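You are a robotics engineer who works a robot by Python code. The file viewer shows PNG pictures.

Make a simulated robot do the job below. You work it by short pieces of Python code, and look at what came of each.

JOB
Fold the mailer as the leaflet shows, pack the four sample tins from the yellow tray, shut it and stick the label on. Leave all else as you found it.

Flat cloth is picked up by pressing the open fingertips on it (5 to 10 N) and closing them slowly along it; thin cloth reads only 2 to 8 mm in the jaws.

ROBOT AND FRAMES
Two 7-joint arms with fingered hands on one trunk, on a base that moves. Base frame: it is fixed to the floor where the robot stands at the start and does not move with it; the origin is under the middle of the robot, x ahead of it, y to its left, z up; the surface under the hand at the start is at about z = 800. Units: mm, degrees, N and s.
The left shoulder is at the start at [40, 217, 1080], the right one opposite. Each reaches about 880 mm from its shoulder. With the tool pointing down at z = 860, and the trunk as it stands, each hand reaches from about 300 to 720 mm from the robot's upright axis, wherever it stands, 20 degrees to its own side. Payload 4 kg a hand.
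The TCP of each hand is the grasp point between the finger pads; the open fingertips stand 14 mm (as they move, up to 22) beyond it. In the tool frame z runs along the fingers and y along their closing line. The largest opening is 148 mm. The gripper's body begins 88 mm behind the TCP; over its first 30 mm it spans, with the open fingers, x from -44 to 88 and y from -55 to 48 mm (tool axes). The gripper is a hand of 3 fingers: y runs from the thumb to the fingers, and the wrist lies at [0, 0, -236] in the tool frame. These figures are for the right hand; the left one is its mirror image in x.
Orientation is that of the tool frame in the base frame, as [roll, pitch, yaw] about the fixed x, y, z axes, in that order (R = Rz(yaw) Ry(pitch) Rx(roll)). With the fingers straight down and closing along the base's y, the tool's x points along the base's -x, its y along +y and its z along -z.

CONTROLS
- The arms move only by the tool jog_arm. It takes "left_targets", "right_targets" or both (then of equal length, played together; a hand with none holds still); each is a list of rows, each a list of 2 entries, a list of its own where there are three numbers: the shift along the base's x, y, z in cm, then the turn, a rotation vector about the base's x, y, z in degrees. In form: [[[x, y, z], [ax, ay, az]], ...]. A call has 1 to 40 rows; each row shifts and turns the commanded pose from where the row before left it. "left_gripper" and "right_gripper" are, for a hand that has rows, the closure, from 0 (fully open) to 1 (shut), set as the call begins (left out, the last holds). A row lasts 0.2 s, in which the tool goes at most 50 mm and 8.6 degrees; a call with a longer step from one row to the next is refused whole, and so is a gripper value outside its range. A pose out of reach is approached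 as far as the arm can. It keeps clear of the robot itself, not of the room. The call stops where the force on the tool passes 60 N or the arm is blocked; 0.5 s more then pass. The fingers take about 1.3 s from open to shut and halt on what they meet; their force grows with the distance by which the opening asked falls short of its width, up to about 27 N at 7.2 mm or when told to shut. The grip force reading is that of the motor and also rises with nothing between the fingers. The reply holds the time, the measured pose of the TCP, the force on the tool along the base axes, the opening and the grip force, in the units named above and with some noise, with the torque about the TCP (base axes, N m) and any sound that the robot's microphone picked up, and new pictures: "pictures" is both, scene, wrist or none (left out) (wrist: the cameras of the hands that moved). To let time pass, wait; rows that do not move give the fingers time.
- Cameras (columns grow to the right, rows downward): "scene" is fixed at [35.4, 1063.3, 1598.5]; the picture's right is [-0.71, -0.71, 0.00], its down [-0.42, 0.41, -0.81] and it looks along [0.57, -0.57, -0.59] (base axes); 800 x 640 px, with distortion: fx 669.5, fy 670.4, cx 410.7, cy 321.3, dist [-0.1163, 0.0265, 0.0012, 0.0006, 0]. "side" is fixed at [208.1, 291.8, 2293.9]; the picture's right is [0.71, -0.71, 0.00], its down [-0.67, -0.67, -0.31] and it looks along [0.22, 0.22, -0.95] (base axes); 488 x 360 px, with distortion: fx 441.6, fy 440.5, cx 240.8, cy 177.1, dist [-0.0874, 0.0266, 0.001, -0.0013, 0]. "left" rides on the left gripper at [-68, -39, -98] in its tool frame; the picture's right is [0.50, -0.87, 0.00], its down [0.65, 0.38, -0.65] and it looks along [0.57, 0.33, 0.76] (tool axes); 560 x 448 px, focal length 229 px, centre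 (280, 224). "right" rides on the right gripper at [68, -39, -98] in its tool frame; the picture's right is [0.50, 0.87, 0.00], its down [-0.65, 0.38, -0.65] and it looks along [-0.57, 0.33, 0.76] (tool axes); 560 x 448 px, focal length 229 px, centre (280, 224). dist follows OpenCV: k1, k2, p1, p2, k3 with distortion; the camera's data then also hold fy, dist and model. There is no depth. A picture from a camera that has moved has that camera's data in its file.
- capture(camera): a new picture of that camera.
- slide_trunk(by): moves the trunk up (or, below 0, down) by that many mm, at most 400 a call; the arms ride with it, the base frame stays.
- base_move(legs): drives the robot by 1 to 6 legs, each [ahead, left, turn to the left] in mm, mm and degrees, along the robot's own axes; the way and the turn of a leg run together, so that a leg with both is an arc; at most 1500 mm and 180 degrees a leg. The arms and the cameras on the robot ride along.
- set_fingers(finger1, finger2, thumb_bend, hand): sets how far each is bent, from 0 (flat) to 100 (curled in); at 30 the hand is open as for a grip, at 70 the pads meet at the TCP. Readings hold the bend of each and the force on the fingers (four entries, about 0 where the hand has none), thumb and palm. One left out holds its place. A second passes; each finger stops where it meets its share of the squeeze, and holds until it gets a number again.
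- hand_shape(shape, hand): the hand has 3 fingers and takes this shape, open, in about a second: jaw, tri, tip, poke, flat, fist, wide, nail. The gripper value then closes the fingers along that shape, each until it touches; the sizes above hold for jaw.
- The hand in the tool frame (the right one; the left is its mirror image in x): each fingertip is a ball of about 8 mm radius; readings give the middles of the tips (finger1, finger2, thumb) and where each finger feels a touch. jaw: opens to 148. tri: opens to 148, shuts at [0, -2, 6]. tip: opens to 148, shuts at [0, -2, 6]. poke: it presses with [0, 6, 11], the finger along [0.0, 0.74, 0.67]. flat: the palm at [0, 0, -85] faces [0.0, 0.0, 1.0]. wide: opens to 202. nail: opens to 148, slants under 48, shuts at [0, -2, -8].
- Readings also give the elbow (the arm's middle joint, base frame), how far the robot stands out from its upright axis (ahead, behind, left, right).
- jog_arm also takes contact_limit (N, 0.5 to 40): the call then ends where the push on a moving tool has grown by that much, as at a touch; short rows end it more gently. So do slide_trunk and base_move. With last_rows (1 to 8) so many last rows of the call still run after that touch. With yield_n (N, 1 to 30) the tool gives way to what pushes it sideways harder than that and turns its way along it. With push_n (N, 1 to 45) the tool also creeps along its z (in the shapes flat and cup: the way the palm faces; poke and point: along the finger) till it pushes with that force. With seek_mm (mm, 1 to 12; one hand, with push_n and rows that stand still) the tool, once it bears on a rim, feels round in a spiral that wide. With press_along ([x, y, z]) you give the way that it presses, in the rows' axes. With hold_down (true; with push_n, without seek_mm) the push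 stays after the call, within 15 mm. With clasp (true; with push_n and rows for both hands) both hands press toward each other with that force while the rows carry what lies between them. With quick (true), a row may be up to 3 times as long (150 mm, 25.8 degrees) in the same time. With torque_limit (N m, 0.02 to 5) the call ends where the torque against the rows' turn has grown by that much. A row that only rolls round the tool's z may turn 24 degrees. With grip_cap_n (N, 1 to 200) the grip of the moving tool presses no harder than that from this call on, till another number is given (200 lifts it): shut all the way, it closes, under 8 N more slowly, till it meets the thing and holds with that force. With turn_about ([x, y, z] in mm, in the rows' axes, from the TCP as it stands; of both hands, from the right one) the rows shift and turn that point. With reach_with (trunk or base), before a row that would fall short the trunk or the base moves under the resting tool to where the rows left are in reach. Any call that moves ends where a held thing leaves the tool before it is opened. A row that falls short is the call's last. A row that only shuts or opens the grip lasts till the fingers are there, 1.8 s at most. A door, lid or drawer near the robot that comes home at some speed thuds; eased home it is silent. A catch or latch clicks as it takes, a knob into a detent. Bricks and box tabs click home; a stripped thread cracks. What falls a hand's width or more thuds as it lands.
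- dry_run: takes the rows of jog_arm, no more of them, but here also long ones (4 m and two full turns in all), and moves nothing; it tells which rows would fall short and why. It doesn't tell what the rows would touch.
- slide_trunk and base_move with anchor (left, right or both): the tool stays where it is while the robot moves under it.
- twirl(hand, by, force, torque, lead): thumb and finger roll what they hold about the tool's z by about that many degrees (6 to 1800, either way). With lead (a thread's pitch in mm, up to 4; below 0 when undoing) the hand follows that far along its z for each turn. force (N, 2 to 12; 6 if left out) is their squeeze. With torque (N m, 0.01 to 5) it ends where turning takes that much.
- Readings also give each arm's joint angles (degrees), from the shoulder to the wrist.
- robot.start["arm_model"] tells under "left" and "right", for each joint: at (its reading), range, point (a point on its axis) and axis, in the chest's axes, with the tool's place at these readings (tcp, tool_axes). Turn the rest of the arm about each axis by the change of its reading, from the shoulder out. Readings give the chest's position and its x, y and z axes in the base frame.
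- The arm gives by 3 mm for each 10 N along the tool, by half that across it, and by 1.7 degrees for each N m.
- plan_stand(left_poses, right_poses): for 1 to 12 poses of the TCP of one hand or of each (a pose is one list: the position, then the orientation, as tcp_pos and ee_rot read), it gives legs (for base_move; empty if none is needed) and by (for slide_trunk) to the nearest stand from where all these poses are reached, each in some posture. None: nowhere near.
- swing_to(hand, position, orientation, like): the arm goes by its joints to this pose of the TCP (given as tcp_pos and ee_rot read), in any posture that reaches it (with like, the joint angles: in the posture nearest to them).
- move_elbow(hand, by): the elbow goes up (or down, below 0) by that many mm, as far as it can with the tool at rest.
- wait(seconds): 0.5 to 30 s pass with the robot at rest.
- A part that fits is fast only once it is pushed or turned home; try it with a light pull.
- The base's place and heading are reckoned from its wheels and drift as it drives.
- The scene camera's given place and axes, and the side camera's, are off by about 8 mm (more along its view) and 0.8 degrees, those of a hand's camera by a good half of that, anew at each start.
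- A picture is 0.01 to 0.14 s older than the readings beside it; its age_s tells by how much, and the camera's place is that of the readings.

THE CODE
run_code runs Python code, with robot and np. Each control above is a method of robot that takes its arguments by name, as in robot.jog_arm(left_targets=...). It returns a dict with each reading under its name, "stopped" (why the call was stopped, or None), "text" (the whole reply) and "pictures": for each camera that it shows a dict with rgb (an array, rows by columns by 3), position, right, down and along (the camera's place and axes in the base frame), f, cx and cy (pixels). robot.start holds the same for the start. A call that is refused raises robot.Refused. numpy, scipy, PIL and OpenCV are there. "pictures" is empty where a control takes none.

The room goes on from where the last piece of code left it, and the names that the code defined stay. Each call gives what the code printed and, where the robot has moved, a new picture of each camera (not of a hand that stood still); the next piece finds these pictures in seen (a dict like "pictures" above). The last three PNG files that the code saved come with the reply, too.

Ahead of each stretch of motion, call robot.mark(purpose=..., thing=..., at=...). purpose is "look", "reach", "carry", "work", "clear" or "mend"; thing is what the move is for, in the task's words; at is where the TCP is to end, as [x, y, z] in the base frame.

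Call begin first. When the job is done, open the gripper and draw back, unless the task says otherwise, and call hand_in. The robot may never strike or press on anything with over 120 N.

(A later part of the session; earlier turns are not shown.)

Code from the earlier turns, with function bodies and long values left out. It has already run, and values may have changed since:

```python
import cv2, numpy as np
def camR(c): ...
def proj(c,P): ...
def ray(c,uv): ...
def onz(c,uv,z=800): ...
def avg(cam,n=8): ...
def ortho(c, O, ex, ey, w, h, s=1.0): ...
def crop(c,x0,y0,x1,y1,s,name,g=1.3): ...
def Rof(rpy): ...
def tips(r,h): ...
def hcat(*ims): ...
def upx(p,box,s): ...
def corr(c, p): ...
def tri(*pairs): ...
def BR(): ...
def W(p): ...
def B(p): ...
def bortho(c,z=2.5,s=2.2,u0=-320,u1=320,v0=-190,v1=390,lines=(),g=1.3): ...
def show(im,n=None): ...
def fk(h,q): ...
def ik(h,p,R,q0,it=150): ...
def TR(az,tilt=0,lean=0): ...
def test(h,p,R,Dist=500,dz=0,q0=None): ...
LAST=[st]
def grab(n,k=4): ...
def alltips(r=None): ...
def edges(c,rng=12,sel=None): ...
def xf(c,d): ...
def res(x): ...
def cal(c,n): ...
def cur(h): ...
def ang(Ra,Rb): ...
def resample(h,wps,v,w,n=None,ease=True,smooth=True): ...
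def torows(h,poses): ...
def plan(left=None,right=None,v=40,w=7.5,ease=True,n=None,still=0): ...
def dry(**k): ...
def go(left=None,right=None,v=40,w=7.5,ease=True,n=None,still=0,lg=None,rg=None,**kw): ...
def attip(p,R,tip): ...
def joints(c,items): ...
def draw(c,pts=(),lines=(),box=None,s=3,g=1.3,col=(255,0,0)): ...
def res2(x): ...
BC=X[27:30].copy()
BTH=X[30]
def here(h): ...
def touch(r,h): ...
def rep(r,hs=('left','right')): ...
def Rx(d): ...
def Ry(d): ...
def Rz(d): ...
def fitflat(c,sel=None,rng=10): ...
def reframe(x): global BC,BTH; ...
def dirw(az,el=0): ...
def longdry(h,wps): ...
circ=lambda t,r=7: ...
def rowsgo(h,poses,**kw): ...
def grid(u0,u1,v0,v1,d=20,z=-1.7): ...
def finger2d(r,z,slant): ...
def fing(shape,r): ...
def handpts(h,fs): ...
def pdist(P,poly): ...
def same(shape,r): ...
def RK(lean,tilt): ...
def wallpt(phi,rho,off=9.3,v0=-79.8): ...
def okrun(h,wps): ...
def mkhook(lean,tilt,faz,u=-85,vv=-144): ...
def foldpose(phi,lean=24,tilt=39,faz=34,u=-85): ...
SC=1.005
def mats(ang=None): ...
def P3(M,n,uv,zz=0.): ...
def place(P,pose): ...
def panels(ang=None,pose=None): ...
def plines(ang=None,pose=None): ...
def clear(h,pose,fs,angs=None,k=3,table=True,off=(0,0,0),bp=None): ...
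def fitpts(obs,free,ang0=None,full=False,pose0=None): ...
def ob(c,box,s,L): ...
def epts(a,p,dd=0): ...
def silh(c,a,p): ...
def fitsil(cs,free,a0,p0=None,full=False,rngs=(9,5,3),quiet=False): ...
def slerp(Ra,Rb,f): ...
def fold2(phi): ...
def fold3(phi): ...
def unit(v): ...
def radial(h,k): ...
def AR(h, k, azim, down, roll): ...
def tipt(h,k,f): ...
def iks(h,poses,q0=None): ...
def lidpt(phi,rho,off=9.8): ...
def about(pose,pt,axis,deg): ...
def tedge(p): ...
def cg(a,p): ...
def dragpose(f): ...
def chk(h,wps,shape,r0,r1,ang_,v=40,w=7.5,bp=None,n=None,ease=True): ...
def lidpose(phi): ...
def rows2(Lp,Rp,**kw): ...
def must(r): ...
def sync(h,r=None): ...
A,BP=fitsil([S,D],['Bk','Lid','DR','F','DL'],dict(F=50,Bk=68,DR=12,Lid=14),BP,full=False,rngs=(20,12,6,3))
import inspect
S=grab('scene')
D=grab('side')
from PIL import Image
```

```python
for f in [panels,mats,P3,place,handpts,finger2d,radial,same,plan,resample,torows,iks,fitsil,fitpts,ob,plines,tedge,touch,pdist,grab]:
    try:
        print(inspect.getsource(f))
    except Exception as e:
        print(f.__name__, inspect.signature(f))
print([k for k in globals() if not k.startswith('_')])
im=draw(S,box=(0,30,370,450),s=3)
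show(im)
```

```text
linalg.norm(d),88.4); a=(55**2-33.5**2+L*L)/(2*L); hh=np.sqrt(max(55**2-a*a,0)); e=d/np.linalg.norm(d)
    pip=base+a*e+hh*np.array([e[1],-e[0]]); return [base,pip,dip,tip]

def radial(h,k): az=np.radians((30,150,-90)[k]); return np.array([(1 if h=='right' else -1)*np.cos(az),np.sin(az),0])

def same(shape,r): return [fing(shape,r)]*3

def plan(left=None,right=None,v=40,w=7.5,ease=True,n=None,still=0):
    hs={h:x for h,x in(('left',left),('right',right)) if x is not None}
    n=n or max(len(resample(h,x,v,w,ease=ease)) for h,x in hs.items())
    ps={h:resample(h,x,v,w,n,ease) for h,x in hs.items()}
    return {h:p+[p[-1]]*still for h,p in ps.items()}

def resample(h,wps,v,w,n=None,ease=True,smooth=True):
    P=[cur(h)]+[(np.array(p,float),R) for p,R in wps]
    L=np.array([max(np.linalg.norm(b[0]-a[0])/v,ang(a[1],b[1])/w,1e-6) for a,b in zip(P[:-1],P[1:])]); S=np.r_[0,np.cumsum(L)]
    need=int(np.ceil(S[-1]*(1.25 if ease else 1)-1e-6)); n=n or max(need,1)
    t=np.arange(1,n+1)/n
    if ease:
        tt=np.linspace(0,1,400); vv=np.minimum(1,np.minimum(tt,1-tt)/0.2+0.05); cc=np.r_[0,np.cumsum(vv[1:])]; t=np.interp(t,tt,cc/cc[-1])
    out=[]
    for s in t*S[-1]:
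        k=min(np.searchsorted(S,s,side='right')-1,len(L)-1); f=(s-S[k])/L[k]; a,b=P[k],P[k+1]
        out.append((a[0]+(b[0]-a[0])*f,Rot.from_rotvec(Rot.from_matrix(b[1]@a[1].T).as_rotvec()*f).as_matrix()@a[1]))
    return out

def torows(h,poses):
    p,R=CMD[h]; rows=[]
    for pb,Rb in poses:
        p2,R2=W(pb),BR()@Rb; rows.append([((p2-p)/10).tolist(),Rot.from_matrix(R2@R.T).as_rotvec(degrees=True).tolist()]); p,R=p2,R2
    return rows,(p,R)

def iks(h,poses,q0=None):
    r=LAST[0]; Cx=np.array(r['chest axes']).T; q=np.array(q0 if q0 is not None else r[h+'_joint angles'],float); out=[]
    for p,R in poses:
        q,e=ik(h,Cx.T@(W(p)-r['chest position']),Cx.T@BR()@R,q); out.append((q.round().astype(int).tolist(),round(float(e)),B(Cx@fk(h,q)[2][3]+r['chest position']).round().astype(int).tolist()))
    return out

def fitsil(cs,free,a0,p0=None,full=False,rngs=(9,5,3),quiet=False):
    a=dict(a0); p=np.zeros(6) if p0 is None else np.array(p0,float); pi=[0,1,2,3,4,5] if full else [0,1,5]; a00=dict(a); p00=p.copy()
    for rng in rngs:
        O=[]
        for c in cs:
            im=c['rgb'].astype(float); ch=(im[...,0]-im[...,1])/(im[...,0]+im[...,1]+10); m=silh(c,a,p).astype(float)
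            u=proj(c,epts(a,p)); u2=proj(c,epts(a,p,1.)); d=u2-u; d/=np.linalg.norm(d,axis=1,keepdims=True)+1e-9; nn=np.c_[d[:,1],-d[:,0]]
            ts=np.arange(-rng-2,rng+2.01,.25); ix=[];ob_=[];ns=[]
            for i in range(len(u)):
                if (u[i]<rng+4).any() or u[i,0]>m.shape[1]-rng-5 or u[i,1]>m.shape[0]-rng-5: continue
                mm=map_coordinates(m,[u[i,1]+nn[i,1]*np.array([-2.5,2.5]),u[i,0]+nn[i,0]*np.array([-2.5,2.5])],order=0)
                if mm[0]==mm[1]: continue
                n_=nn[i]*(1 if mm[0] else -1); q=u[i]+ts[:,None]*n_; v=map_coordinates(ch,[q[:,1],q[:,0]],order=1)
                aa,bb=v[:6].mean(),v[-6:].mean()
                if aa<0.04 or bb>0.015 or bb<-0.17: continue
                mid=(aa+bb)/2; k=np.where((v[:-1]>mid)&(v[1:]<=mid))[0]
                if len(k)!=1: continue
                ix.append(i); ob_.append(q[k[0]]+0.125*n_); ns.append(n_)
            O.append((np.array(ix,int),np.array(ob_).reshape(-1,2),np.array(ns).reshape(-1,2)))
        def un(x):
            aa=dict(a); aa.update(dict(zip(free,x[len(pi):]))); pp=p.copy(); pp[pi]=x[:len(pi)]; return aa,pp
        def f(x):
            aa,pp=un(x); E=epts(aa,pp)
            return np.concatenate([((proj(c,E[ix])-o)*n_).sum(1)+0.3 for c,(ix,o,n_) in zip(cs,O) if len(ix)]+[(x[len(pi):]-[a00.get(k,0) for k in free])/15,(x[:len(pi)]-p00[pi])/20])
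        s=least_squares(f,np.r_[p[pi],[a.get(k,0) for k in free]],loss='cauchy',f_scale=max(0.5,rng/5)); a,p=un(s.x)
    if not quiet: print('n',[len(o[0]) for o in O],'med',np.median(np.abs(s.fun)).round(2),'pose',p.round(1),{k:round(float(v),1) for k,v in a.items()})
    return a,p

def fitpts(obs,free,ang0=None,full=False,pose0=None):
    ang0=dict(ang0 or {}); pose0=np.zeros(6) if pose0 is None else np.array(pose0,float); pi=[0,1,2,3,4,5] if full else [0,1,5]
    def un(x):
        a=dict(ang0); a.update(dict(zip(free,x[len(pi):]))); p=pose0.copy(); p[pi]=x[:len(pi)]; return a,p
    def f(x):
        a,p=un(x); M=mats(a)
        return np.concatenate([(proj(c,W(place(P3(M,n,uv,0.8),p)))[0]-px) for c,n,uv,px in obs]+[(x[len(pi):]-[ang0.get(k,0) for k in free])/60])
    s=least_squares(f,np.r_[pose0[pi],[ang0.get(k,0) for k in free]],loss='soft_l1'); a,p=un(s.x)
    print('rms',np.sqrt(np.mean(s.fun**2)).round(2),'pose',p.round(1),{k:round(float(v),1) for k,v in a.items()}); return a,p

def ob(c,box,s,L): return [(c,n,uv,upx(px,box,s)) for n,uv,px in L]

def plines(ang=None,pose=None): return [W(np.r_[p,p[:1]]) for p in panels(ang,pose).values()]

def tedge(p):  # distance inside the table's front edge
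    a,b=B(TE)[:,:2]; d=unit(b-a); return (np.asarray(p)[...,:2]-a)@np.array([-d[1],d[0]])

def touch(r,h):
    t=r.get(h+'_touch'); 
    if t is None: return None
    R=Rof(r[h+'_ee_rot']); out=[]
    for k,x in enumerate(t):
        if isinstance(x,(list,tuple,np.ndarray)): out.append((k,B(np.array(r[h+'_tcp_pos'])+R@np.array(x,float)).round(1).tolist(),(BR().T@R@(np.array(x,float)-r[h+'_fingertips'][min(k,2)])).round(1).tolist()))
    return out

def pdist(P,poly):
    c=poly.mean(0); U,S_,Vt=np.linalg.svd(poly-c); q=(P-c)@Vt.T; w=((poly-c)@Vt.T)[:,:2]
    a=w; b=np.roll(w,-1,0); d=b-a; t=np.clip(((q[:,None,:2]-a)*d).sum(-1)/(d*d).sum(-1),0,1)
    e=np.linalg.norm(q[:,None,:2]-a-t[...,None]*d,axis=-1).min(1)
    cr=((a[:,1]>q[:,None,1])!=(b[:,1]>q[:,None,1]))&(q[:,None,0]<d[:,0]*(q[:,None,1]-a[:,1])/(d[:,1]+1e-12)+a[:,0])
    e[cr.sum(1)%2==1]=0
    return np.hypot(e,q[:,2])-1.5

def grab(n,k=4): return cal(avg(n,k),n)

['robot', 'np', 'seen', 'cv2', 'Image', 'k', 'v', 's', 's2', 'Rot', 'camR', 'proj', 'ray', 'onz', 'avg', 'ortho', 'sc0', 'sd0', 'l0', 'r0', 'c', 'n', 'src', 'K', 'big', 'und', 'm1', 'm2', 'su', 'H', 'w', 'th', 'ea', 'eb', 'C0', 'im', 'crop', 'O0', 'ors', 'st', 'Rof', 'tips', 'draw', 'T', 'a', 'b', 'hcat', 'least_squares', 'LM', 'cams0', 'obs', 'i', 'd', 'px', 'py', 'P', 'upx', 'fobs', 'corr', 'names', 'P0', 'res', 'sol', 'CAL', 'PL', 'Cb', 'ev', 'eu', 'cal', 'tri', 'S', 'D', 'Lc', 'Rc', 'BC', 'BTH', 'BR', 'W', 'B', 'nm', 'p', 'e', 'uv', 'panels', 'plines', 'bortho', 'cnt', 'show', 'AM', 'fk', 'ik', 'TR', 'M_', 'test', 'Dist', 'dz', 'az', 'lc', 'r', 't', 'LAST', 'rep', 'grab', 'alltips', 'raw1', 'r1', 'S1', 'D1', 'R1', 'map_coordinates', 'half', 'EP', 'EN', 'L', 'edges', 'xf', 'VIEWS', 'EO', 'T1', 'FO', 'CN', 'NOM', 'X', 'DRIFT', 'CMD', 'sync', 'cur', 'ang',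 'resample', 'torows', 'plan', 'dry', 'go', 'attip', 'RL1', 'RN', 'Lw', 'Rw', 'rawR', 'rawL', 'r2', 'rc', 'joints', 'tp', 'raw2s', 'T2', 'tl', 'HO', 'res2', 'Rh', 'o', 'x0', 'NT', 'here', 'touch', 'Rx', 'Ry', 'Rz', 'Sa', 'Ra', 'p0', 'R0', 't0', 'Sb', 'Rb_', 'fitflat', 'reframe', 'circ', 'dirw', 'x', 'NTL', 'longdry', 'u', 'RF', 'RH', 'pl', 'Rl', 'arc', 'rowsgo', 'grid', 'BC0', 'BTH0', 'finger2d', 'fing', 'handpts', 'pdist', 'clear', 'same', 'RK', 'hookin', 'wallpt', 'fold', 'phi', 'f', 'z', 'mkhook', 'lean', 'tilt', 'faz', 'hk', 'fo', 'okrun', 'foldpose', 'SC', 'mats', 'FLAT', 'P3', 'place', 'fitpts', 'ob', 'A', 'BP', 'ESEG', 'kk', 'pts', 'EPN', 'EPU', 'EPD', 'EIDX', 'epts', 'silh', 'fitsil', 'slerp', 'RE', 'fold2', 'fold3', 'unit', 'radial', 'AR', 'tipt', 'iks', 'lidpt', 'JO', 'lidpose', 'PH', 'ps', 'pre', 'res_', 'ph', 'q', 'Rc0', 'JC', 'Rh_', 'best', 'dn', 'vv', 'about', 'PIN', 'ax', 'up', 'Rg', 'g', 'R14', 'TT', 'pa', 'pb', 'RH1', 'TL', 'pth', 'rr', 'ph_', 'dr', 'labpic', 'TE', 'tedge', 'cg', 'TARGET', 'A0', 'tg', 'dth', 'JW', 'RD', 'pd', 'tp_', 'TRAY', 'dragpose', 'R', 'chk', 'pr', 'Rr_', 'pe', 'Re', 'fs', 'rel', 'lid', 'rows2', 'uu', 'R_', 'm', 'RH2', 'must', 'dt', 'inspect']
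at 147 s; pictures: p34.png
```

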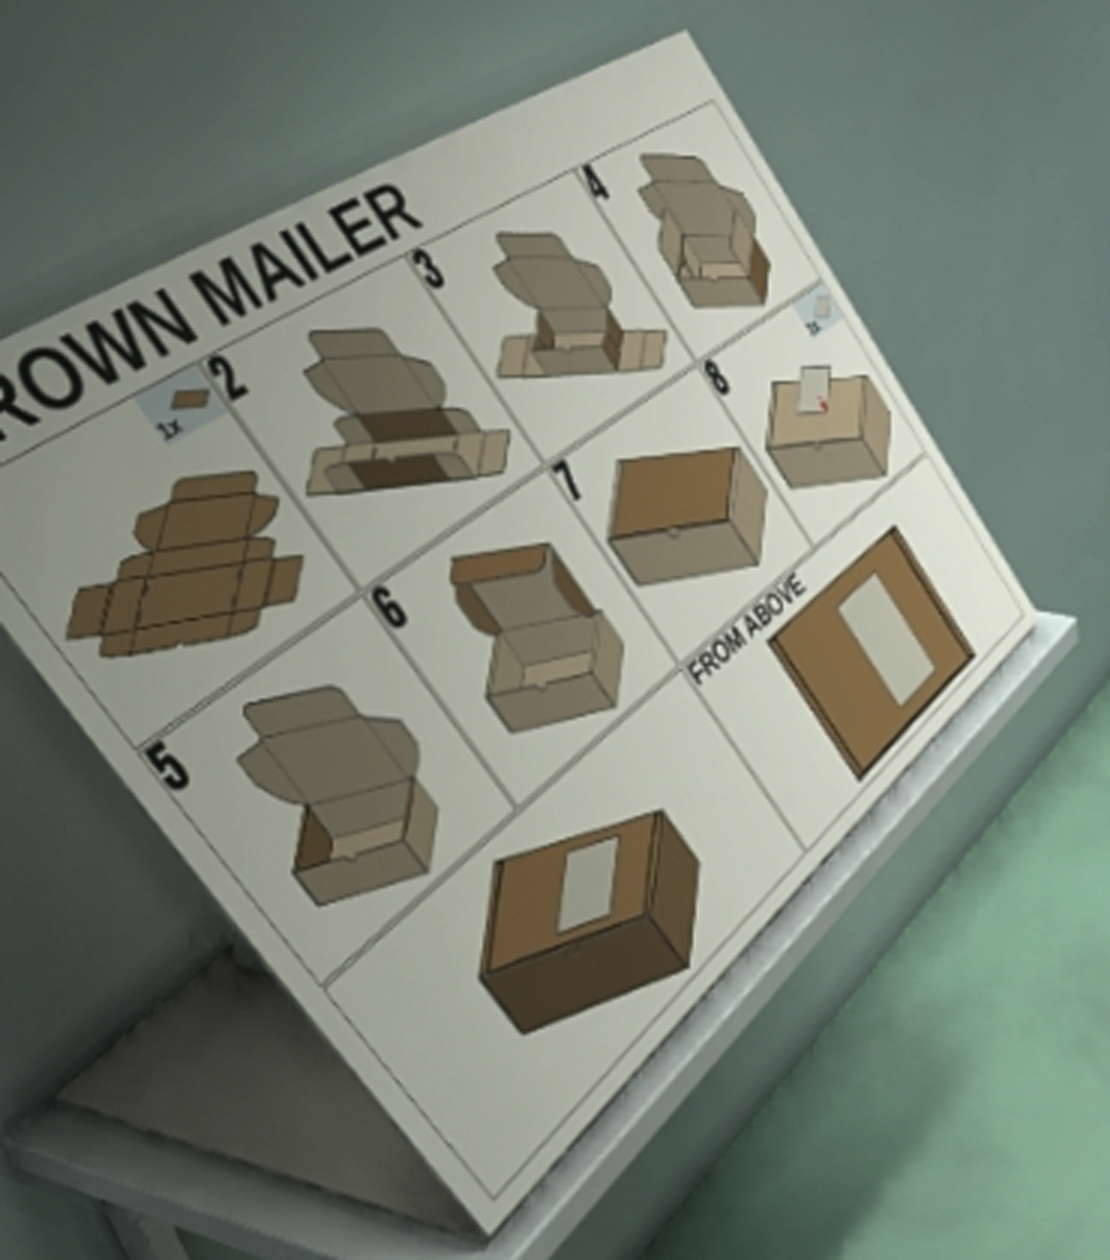

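```python
A,BP=fitsil([S,D],['F','Bk','Lid','DR','DL'],A,BP)
print(SC, cur('left')[0], B(tips(LAST[0],'left')).round(1), B(tips(LAST[0],'right')).round(1))
Lp=(B(LAST[0]['left_tcp_pos']),BR().T@Rof(LAST[0]['left_ee_rot']))
for F in [90,110,120,130,135,140]:
    a=dict(A,F=F); P,Rr,Nm=handpts('left',same('jaw',22)); P=Lp[0]+P@Lp[1].T
    d=pdist(P,panels(a,BP)['FL'])-Rr; i=d.argmin(); print(F,Nm[i],d[i].round(1),P[i].round(0))
im=draw(S,pts=alltips(),lines=plines(A,BP),box=(380,180,660,620),s=3); show(im)
```

```text
n [201, 166] med 0.19 pose [ 1.3 -1.3  0.   0.   0.  -0.5] {'F': 45.1, 'Bk': 75.4, 'DR': 12.3, 'Lid': 20.7, 'DL': 3.3}
1.005 [-188.69  -17.42   21.58] [[-171.7  -14.3   35. ]
 [-192.5    1.     8.4]
 [-186.3  -35.3    8.9]] [[166.3 244.  116.4]
 [120.  147.8 113.2]
 [135.8 198.1 207.4]]
90 f2m 17.7 [-202.  -51.   11.]
110 f2m 13.3 [-202.  -51.   11.]
120 f2m 10.5 [-202.  -51.   11.]
130 f2m 7.6 [-202.  -51.   11.]
135 f0tip 5.9 [-175.  -15.   43.]
140 f0tip 2.1 [-175.  -15.   43.]
at 147 s; pictures: p35.png
```

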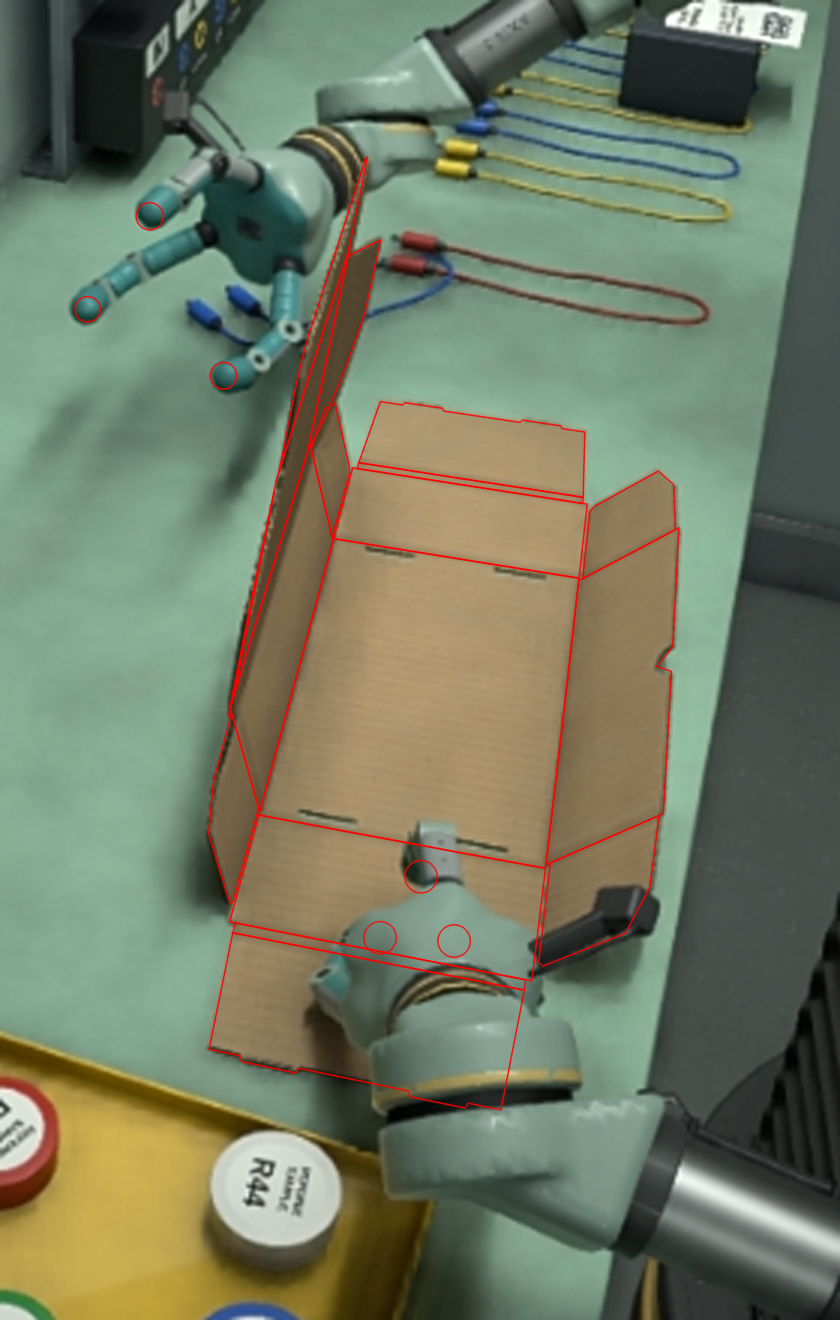

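```python
reframe([BP[0],BP[1],BP[5]]); BP=np.zeros(6)
def onpanel(h,k,shape,r,R,angs,n,uv,side=-1,gap=0.,only=None):
    """pose with finger k's tip on panel n at uv (side -1: the underside), backed off along the normal till no part of the hand cuts the panel"""
    M=mats(angs); nn=M[n][:3,2]*side; p=P3(M,n,uv)[0]+nn*9.5; f=fing(shape,r); P,Rr,Nm=handpts(h,[f]*3)
    m=np.array([x.startswith(f'f{k}') for x in Nm]); poly=panels(angs)[n]
    for s in np.arange(40,-0.1,-0.25):
        pose=attip(p+nn*s,R,tipt(h,k,f))
        if (pdist(pose[0]+P[m]@R.T,poly)-Rr[m]).min()<-0.5: break
    return attip(p+nn*(s+gap),R,tipt(h,k,f))
def which(h,R,d):  # finger whose radial points most along d
    return int(np.argmax([(R@radial(h,k))@np.array(d,float) for k in range(3)]))
def rcl(r): return (82-r)/74
for az in (210,330):
  for tilt in (12,):
    R=TR(az,tilt,90); k=which('right',R,[0,-1,0])
    fw=lambda F,gap=0: onpanel('right',k,'jaw',55,R,dict(A,F=F),'F',(50,-76-62),gap=gap)
    pre=fw(45,12); up=(pre[0]+[20,0,70],R)
    p0,R0=cur('right')
    wps=[(np.array([275,165,175.]),slerp(R0,R,0.15)),(np.array([270,20,190.]),slerp(R0,R,0.55)),up,pre]
    print(az,tilt,k,'turn',round(ang(R0,R)),okrun('right',wps+[fw(F) for F in (45,70,100,135)]))
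    chk('right',wps,'jaw',62,55,A)
    print(iks('right',wps+[fw(F) for F in (45,100,135)]))
    for F in (45,60,75,90,110,137): print(F,fw(F)[0].round(1),clear('right',fw(F),same('jaw',55),dict(A,F=F),k=2))
```

```text
210 12 0 turn 133 OK
right 26 rows; tightest [(3.8, 23, 'f0tip/F'), (4.3, 22, 'f0tip/F'), (8.6, 24, 'f0d/F'), (9.8, 25, 'f0m/F')]
[([95, 60, -128, 82, -127, -38, 65], 0, [532, -203, 367]), ([88, 77, -95, 136, -153, 59, 80], 0, [587, -290, 360]), ([84, 26, -88, 126, -146, 118, 125], 0, [345, -87, 333]), ([76, 23, -93, 121, -154, 113, 128], 0, [326, -91, 284]), ([77, 23, -92, 120, -152, 113, 126], 0, [327, -90, 290]), ([81, 23, -89, 110, -146, 111, 117], 0, [329, -86, 315]), ([80, 23, -89, 102, -145, 107, 112], 0, [325, -86, 309])]
45 [ 50.2 -78.   51.3] [('f0d/F', -0.6), ('f0m/F', 0.1)]
60 [ 50.2 -63.9  66.1] [('f0d/F', -0.7), ('f0tip/F', -0.5)]
75 [ 50.2 -49.1  75. ] [('f0tip/F', -0.5), ('f0d/F', 2.3)]
90 [ 50.2 -33.3  79.6] [('f0tip/F', -0.5), ('f0d/F', 5.7)]
110 [ 50.2 -11.4  79.1] [('f0tip/F', -0.5), ('f0d/F', 9.8)]
137 [50.2 15.3 66.7] [('f0tip/F', -0.5), ('f0d/F', 13.4)]
330 12 1 turn 80 row 2, 3, 4, 5, 6, 7, 8 (row 2: joint 3, 5 at its end (1 is at the shoulder); short by 85.0 mm and 19.0 
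right 20 rows; tightest [(1.8, 17, 'f1tip/F'), (8.1, 18, 'f1d/F'), (9.8, 19, 'f1m/F'), (11.7, 16, 'f1tip/F')]
[([99, 54, -135, 70, -137, -54, 73], 0, [508, -178, 383]), ([132, 69, -143, 117, -83, 35, -31], 0, [571, -277, 447]), ([119, 13, -131, 126, -113, 60, 38], 0, [279, -112, 528]), ([110, 8, -135, 121, -123, 59, 47], 0, [242, -89, 472]), ([111, 8, -134, 120, -120, 58, 44], 0, [245, -91, 479]), ([114, 10, -134, 110, -107, 56, 27], 0, [257, -97, 497]), ([111, 10, -135, 102, -103, 55, 19], 0, [256, -91, 480])]
45 [ 50.3 -78.   51.3] [('f1d/F', -0.6), ('f1m/F', 0.1)]
60 [ 50.3 -63.9  66.1] [('f1d/F', -0.7), ('f1tip/F', -0.5)]
75 [ 50.3 -49.1  75. ] [('f1tip/F', -0.5), ('f1d/F', 2.3)]
90 [ 50.3 -33.3  79.6] [('f1tip/F', -0.5), ('f1d/F', 5.7)]
110 [ 50.3 -11.4  79.1] [('f1tip/F', -0.5), ('f1d/F', 9.8)]
137 [50.3 15.3 66.7] [('cam/Lid', -12.3), ('f1tip/F', -0.5)]
at 147 s; pictures: scene, side
```

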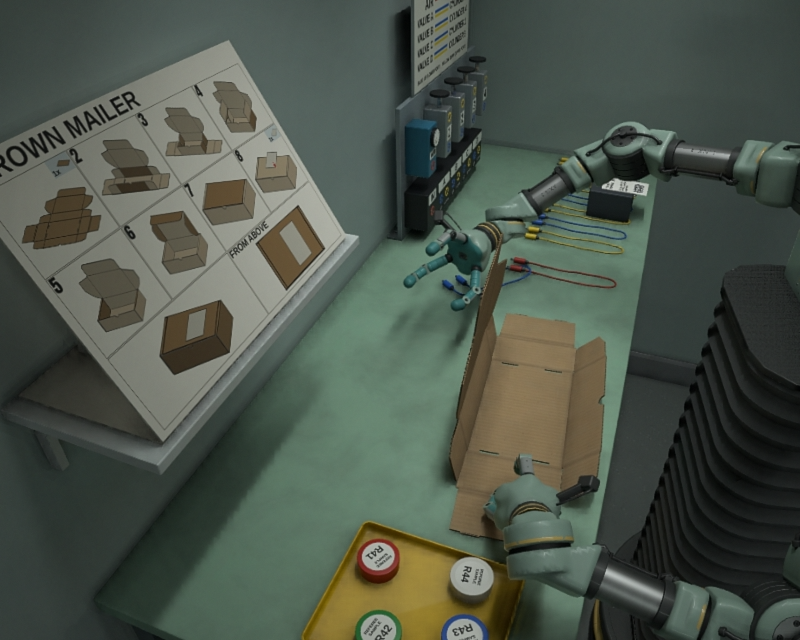

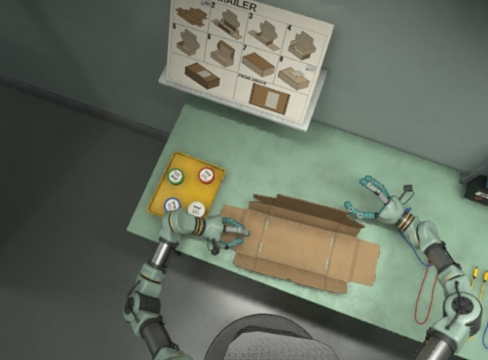

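```python
RFW=TR(210,12,90)
fw=lambda F,gap=0: onpanel('right',0,'jaw',55,RFW,dict(A,F=F),'F',(50,-76-62),gap=gap)
pre=(fw(45)[0]+[0,-15,3],RFW); up=(pre[0]+[30,0,62],RFW)
p0,R0=cur('right')
wps=[(np.array([275,165,175.]),slerp(R0,RFW,0.15)),(np.array([262,20,185.]),slerp(R0,RFW,0.58)),up,pre]
chk('right',wps,'jaw',62,55,A); print(okrun('right',wps))
robot.mark(purpose='reach',thing='front wall of the mailer',at=W(pre[0]).tolist())
must(go(right=wps,rg=rcl(55)))
S=grab('scene'); Rc=grab('right')
show(hcat([draw(S,pts=alltips(),lines=plines(A),box=(400,260,680,560),s=2.5),draw(Rc,pts=tips(LAST[0],'right'),lines=plines(A),s=1.6)]))
```

```text
right 26 rows; tightest [(7.0, 23, 'f0tip/F'), (10.0, 24, 'f0tip/F'), (11.8, 25, 'f0tip/F'), (15.2, 22, 'f0tip/F')]
OK
t 153.6 stopped None []
  right tcp [ 50.5 -93.4  52.2] F [0.41 0.69 0.4 ]  w 92.7 jaw ff [0.0, 0.0, 0.0, 0.0, 0.0, 0.0] 
     tips [[51.5, -146.6, 34.7], [3.1, -65.2, 52.0], [98.6, -64.7, 52.4]] q [79, 23, -94, 124, -152, 113, 131] el [322. -86. 301.] touch None
Traceback (most recent call last):
  File "code77", line 10, in <module>
    show(hcat([draw(S,pts=alltips(),lines=plines(A),box=(400,260,680,560),s=2.5),draw(Rc,pts=tips(LAST[0],'right'),lines=plines(A),s=1.6)]))
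         ~~~~^^^^^^^^^^^^^^^^^^^^^^^^^^^^^^^^^^^^^^^^^^^^^^^^^^^^^^^^^^^^^^^^^^^^^^^^^^^^^^^^^^^^^^^^^^^^^^^^^^^^^^^^^^^^^^^^^^^^^^^^^^^^^^
  File "code5", line 27, in hcat
    h=max(i.shape[0] for i in ims); return np.concatenate([np.pad(i,((0,h-i.shape[0]),(0,0),(0,0))) for i in ims],1)
  File "code5", line 27, in <genexpr>
    h=max(i.shape[0] for i in ims); return np.concatenate([np.pad(i,((0,h-i.shape[0]),(0,0),(0,0))) for i in ims],1)
          ^^^^^^^
AttributeError: 'list' object has no attribute 'shape'
at 154 s; pictures: scene, right, side
```

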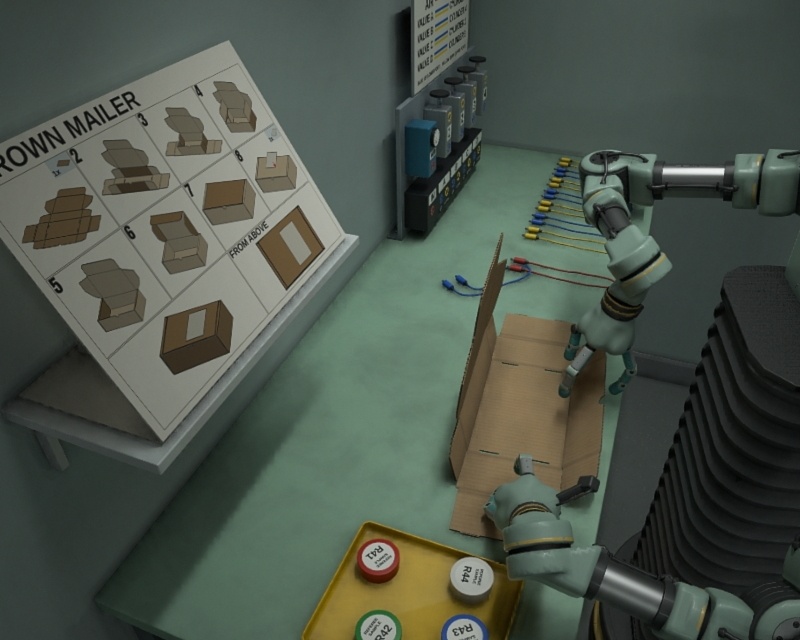

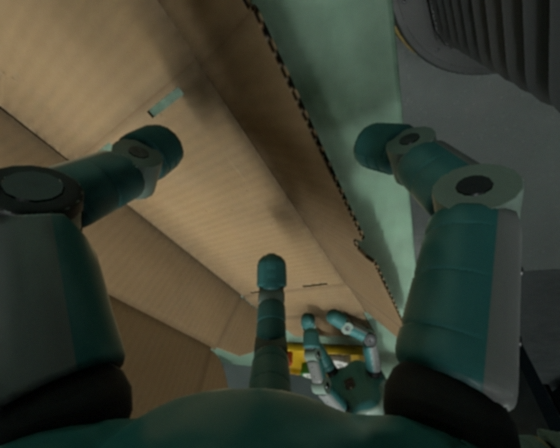

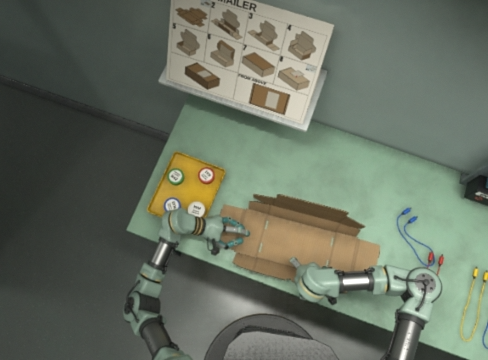

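```python
robot.mark(purpose='work',thing='front wall of the mailer (fold)',at=W(fw(135)[0]).tolist())
must(go(right=[fw(F) for F in (45,58,72,86,100,113,125)],v=20,still=2))
print('left',np.array(LAST[0]['left_force'])@BR(), LAST[0].get('left_still pressing with'))
S=grab('scene'); D=grab('side'); Rc=grab('right')
a,p=fitsil([S,D],['F','Bk','Lid'],dict(A,F=123),BP)
show(hcat(draw(S,pts=alltips(),lines=plines(a,p),box=(400,260,680,560),s=2.5),draw(Rc,pts=tips(LAST[0],'right'),lines=plines(a,p),s=1.6)))
```

```text
t 156.0 stopped None []
  right tcp [51.  5. 72.] F [ 0.29 -3.87 -0.48] mean w 94.6 jaw ff [3.3, 0.0, 0.0, 0.0, 0.1, 0.0] 
     tips [[52.2, -48.3, 54.7], [3.6, 33.0, 71.6], [99.1, 33.8, 72.1]] q [82, 24, -91, 105, -144, 106, 115] el [327. -84. 318.] touch [(0, [51.2, -43.0, 52.2], [-1.0, 5.3, -2.5])]
left [-0.04  0.72 25.3 ] 26
n [218, 159] med 0.2 pose [-0.6 10.6  0.   0.   0.   2.6] {'F': 95.1, 'Bk': 74.7, 'DR': 12.3, 'Lid': 20.6, 'DL': 3.3}
at 156 s; pictures: scene, right, side, p36.png
```

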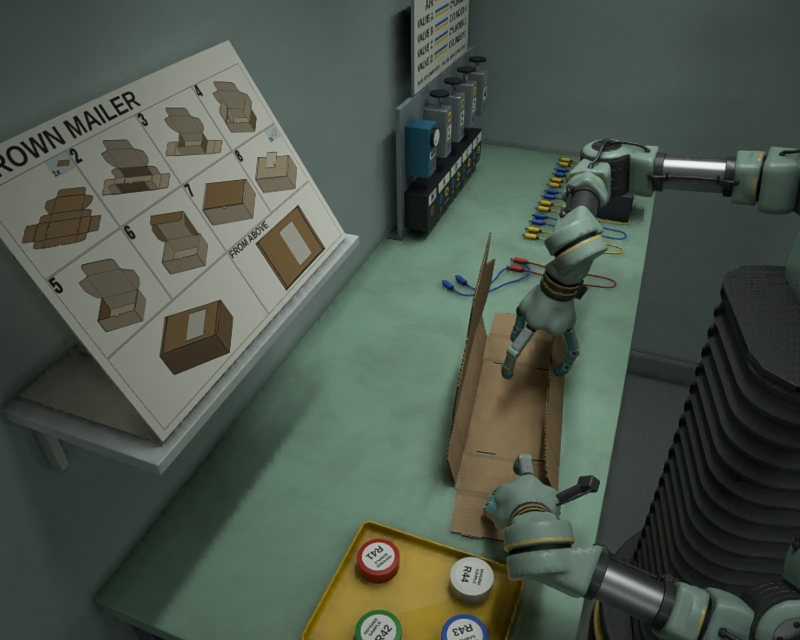

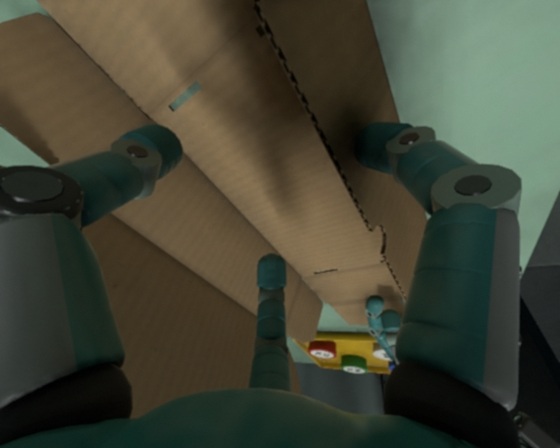

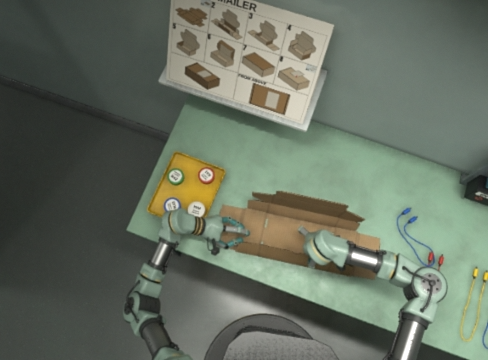

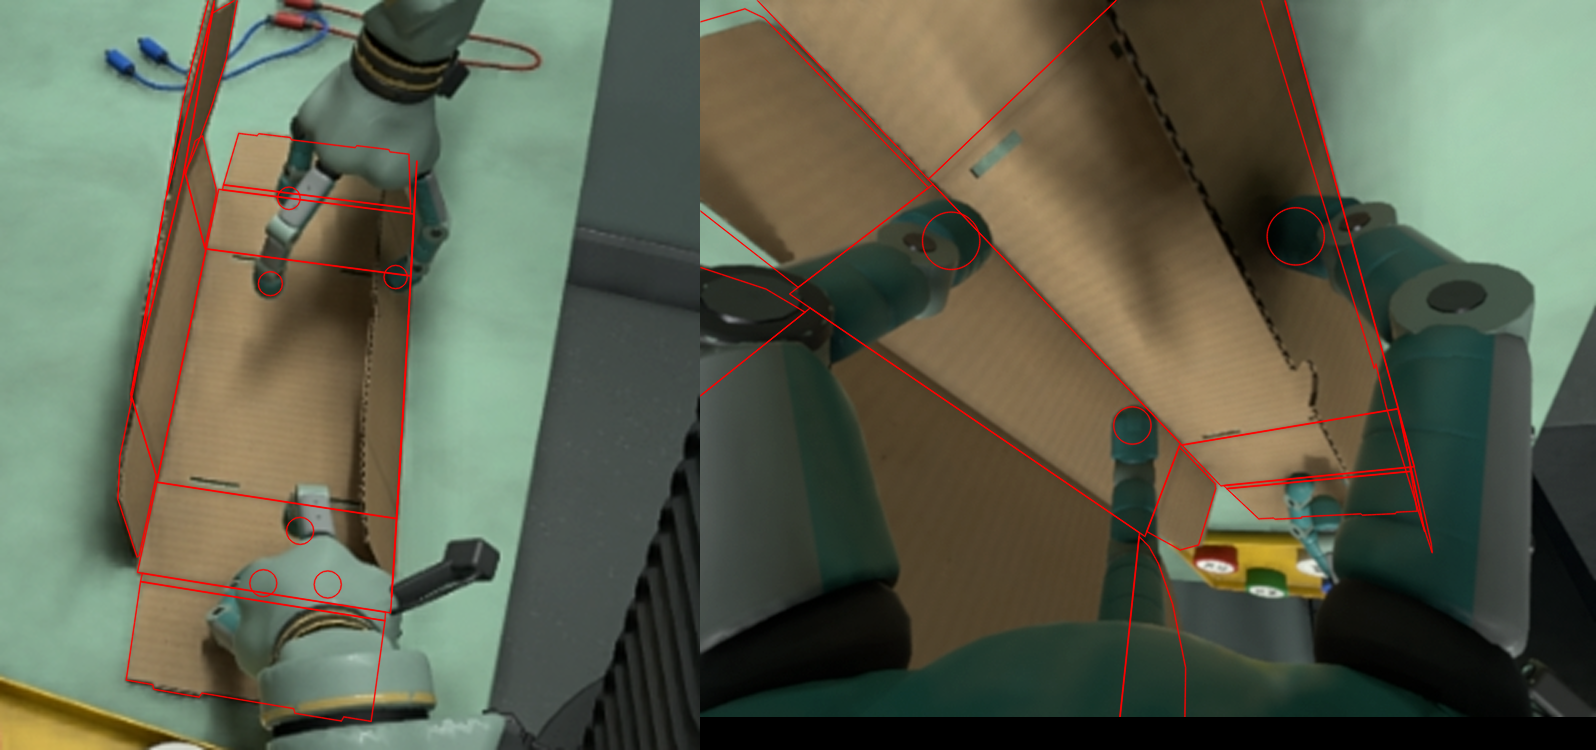

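```python
reframe([p[0],p[1],p[5]]); BP=np.zeros(6)
t=B(tips(LAST[0],'right'))[0]; rr=np.hypot(t[1]+76,t[2]); rho=np.sqrt(rr**2-9.5**2); F0=np.degrees(np.arctan2(t[2],-(t[1]+76))+np.arcsin(9.5/rr)); print(t,rho,F0)
show(hcat(draw(S,pts=alltips(),lines=plines(dict(A,F=F0)),box=(400,260,680,560),s=2.5),draw(Rc,pts=tips(LAST[0],'right'),lines=plines(dict(A,F=F0)),s=1.6)))
Lp=(B(LAST[0]['left_tcp_pos']),BR().T@Rof(LAST[0]['left_ee_rot'])); print(B(tips(LAST[0],'left')).round(1))
for F in [130,135,140]:
    P,Rr,Nm=handpts('left',same('jaw',22)); P=Lp[0]+P@Lp[1].T
    d=pdist(P,panels(dict(A,F=F))['FL'])-Rr; i=d.argmin(); print(F,Nm[i],d[i].round(1),P[i].round(0))
```

```text
[ 50.07 -61.22  54.69] 55.85284745438828 114.77947363756073
[[-175.2  -17.    36.8]
 [-196.4    0.5    9.8]
 [-190.4  -37.4   10.6]]
130 f0tip 8.7 [-178.  -18.   45.]
135 f0tip 4.4 [-178.  -18.   45.]
140 f0tip 0.9 [-176.  -17.   38.]
at 156 s; pictures: p37.png
```

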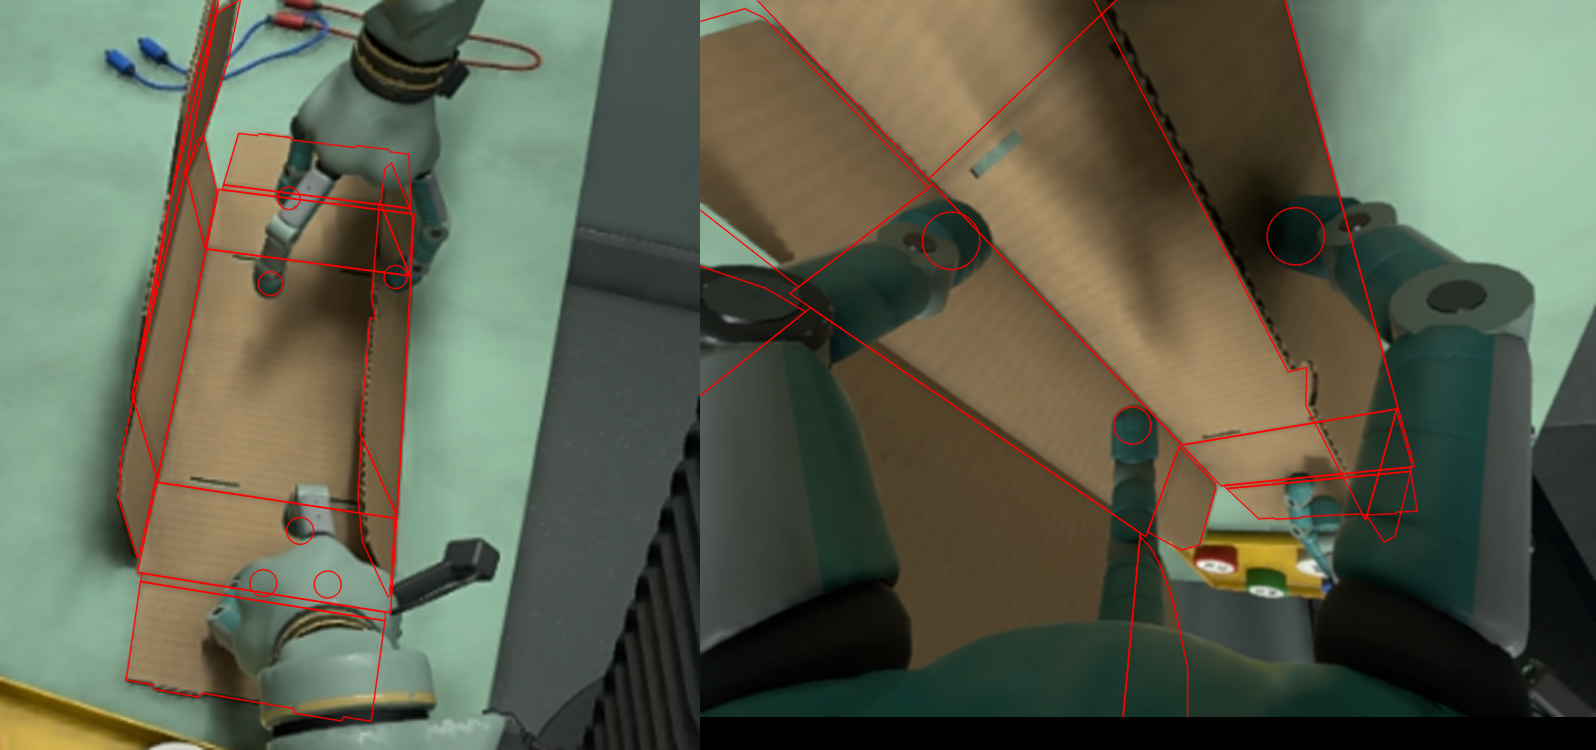

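```python
def ftip(F,rho,u=50): a=np.radians(F); return np.array([u,-76-rho*np.cos(a)-9.5*np.sin(a),rho*np.sin(a)-9.5*np.cos(a)])
p0,R0=cur('right'); d0=p0-t
ps=[(ftip(F,rho)+d0,R0) for F,rho in [(116.5,54.3),(120,53.3),(124,52.4),(128,51.5),(132,50.7),(135,50),(138,49.4),(141,48.8),(144,48.2),(147,47.6)]]
r=rowsgo('right',ps,contact_limit=4)
t=B(tips(r,'right'))[0]; rr=np.hypot(t[1]+76,t[2]); print(np.sqrt(rr**2-9.5**2),np.degrees(np.arctan2(t[2],-(t[1]+76))+np.arcsin(9.5/rr)))
S=grab('scene'); D=grab('side'); Rc=grab('right')
a,p=fitsil([S,D],['Bk','Lid'],dict(A,F=135),BP)
show(hcat(draw(S,pts=alltips(),lines=plines(a,p),box=(400,260,680,560),s=2.5),draw(Rc,pts=tips(LAST[0],'right'),lines=plines(a,p),s=1.6)))
```

```text
t 158.4 stopped stopped in row 9 (right hand): the force on the tool changed by as much as was asked; the commanded pose now lies on the row's line, as far along as the tool got ["stopped in row 9 (right hand): the force on the tool changed by as much as was asked; the commanded pose now lies on the row's line, as far along as the tool got"]
  right tcp [51.2  6.7 61.9] F [ 1.3 -2.4  3.5]  w 93.9 jaw ff [2.9, 0.0, 0.1, 0.0, 0.0, 0.0] 
     tips [[48.7, -45.3, 45.2], [5.0, 36.7, 61.3], [100.4, 33.5, 61.9]] q [81, 23, -91, 101, -144, 104, 112] el [ 322. -110.  314.] touch [(0, [47.0, -41.1, 38.4], [-1.7, 4.2, -6.8])]
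53.80659424149813 134.1360250957233
n [175, 168] med 0.33 pose [-0.1  0.1  0.   0.   0.   0.1] {'F': 135.0, 'Bk': 74.6, 'DR': 12.3, 'Lid': 20.7, 'DL': 3.3}
at 158 s; pictures: scene, right, side, p38.png
```

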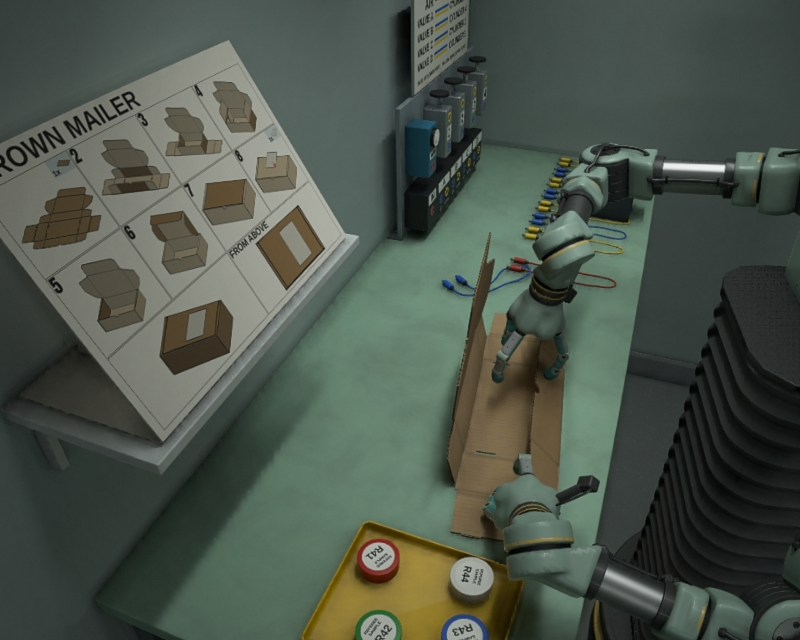

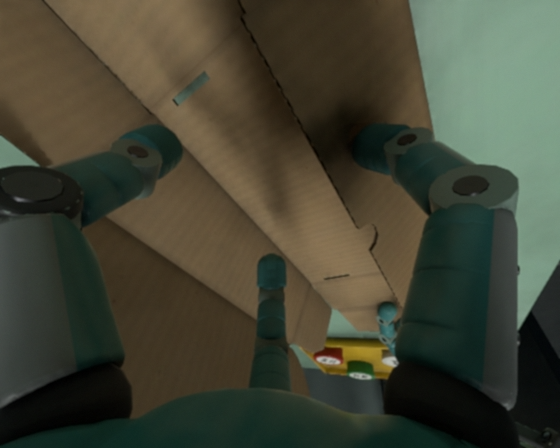

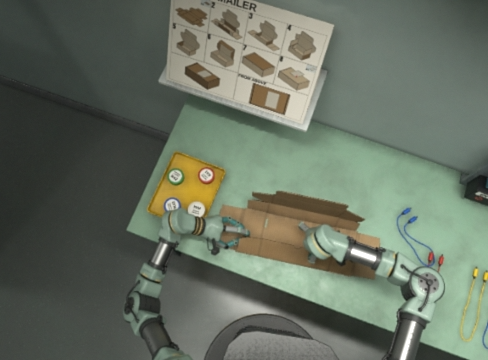

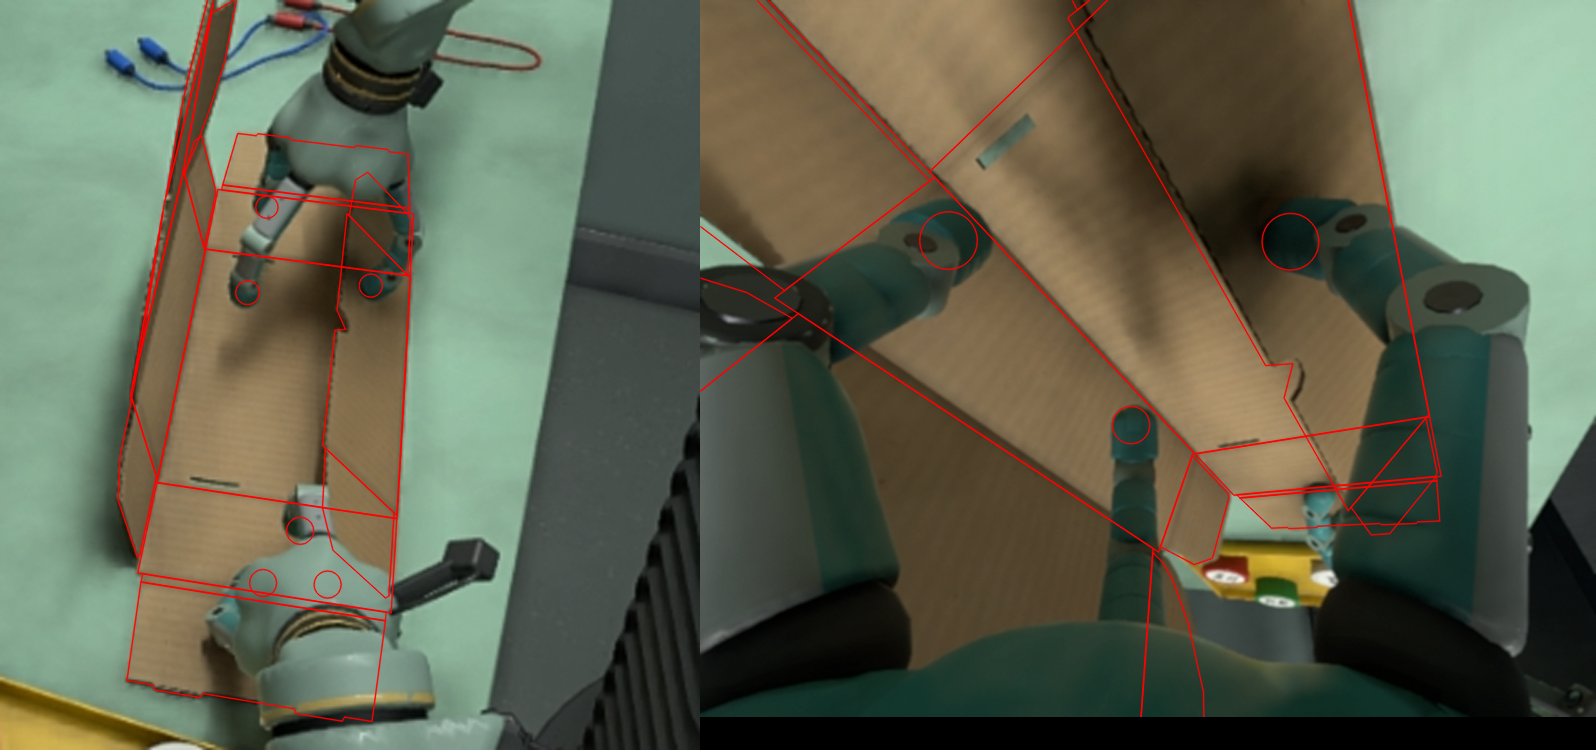

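```python
p0,R0=cur('right'); d0=p0-t
ps=[(ftip(F,rho)+d0,R0) for F,rho in [(136,53.3),(138,52.8),(140,52.4),(142,52),(144,51.6),(146,51.2),(148,50.8),(150,50.4),(152,50),(154,49.6)]]
r=rowsgo('right',ps,contact_limit=3.5)
t=B(tips(r,'right'))[0]; rr=np.hypot(t[1]+76,t[2]); print(np.sqrt(rr**2-9.5**2),np.degrees(np.arctan2(t[2],-(t[1]+76))+np.arcsin(9.5/rr)))
print(np.array(r['left_force'])@BR(),r['left_finger forces'],r['left_touch'])
S=grab('scene'); D=grab('side'); Rc=grab('right')
a,p=fitsil([S,D],['Bk','Lid'],dict(A,F=140),BP)
show(hcat(draw(S,pts=alltips(),lines=plines(a,p),box=(400,260,680,560),s=2.5),draw(Rc,pts=tips(LAST[0],'right'),lines=plines(a,p),s=1.6)))
```

```text
t 159.9 stopped stopped in row 5 (right hand): the force on the tool changed by as much as was asked; the commanded pose now lies on the row's line, as far along as the tool got ["stopped in row 5 (right hand): the force on the tool changed by as much as was asked; the commanded pose now lies on the row's line, as far along as the tool got"]
  right tcp [51.   7.4 59.8] F [-0.24 -1.28  2.1 ]  w 93.6 jaw ff [2.8, 0.1, 0.0, 0.0, 0.1, 0.1] 
     tips [[48.0, -45.7, 44.1], [4.9, 37.6, 59.2], [100.3, 34.0, 59.3]] q [81, 23, -91, 101, -143, 104, 112] el [ 323. -110.  311.] touch [(0, [45.9, -42.9, 37.2], [-2.2, 2.8, -6.9])]
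52.66543148682356 134.6844598252972
[ 1.19  0.54 26.5 ] [0.1, 14.4, 0.0, 0.0, 11.6, 0.1] [None, [27.2, 9.8, 11.5], [4.5, -22.1, 14.1]]
n [174, 168] med 0.29 pose [-0.1  0.2  0.   0.   0.   0.1] {'F': 140.0, 'Bk': 74.6, 'DR': 12.3, 'Lid': 20.7, 'DL': 3.3}
at 160 s; pictures: scene, side, p39.png
```

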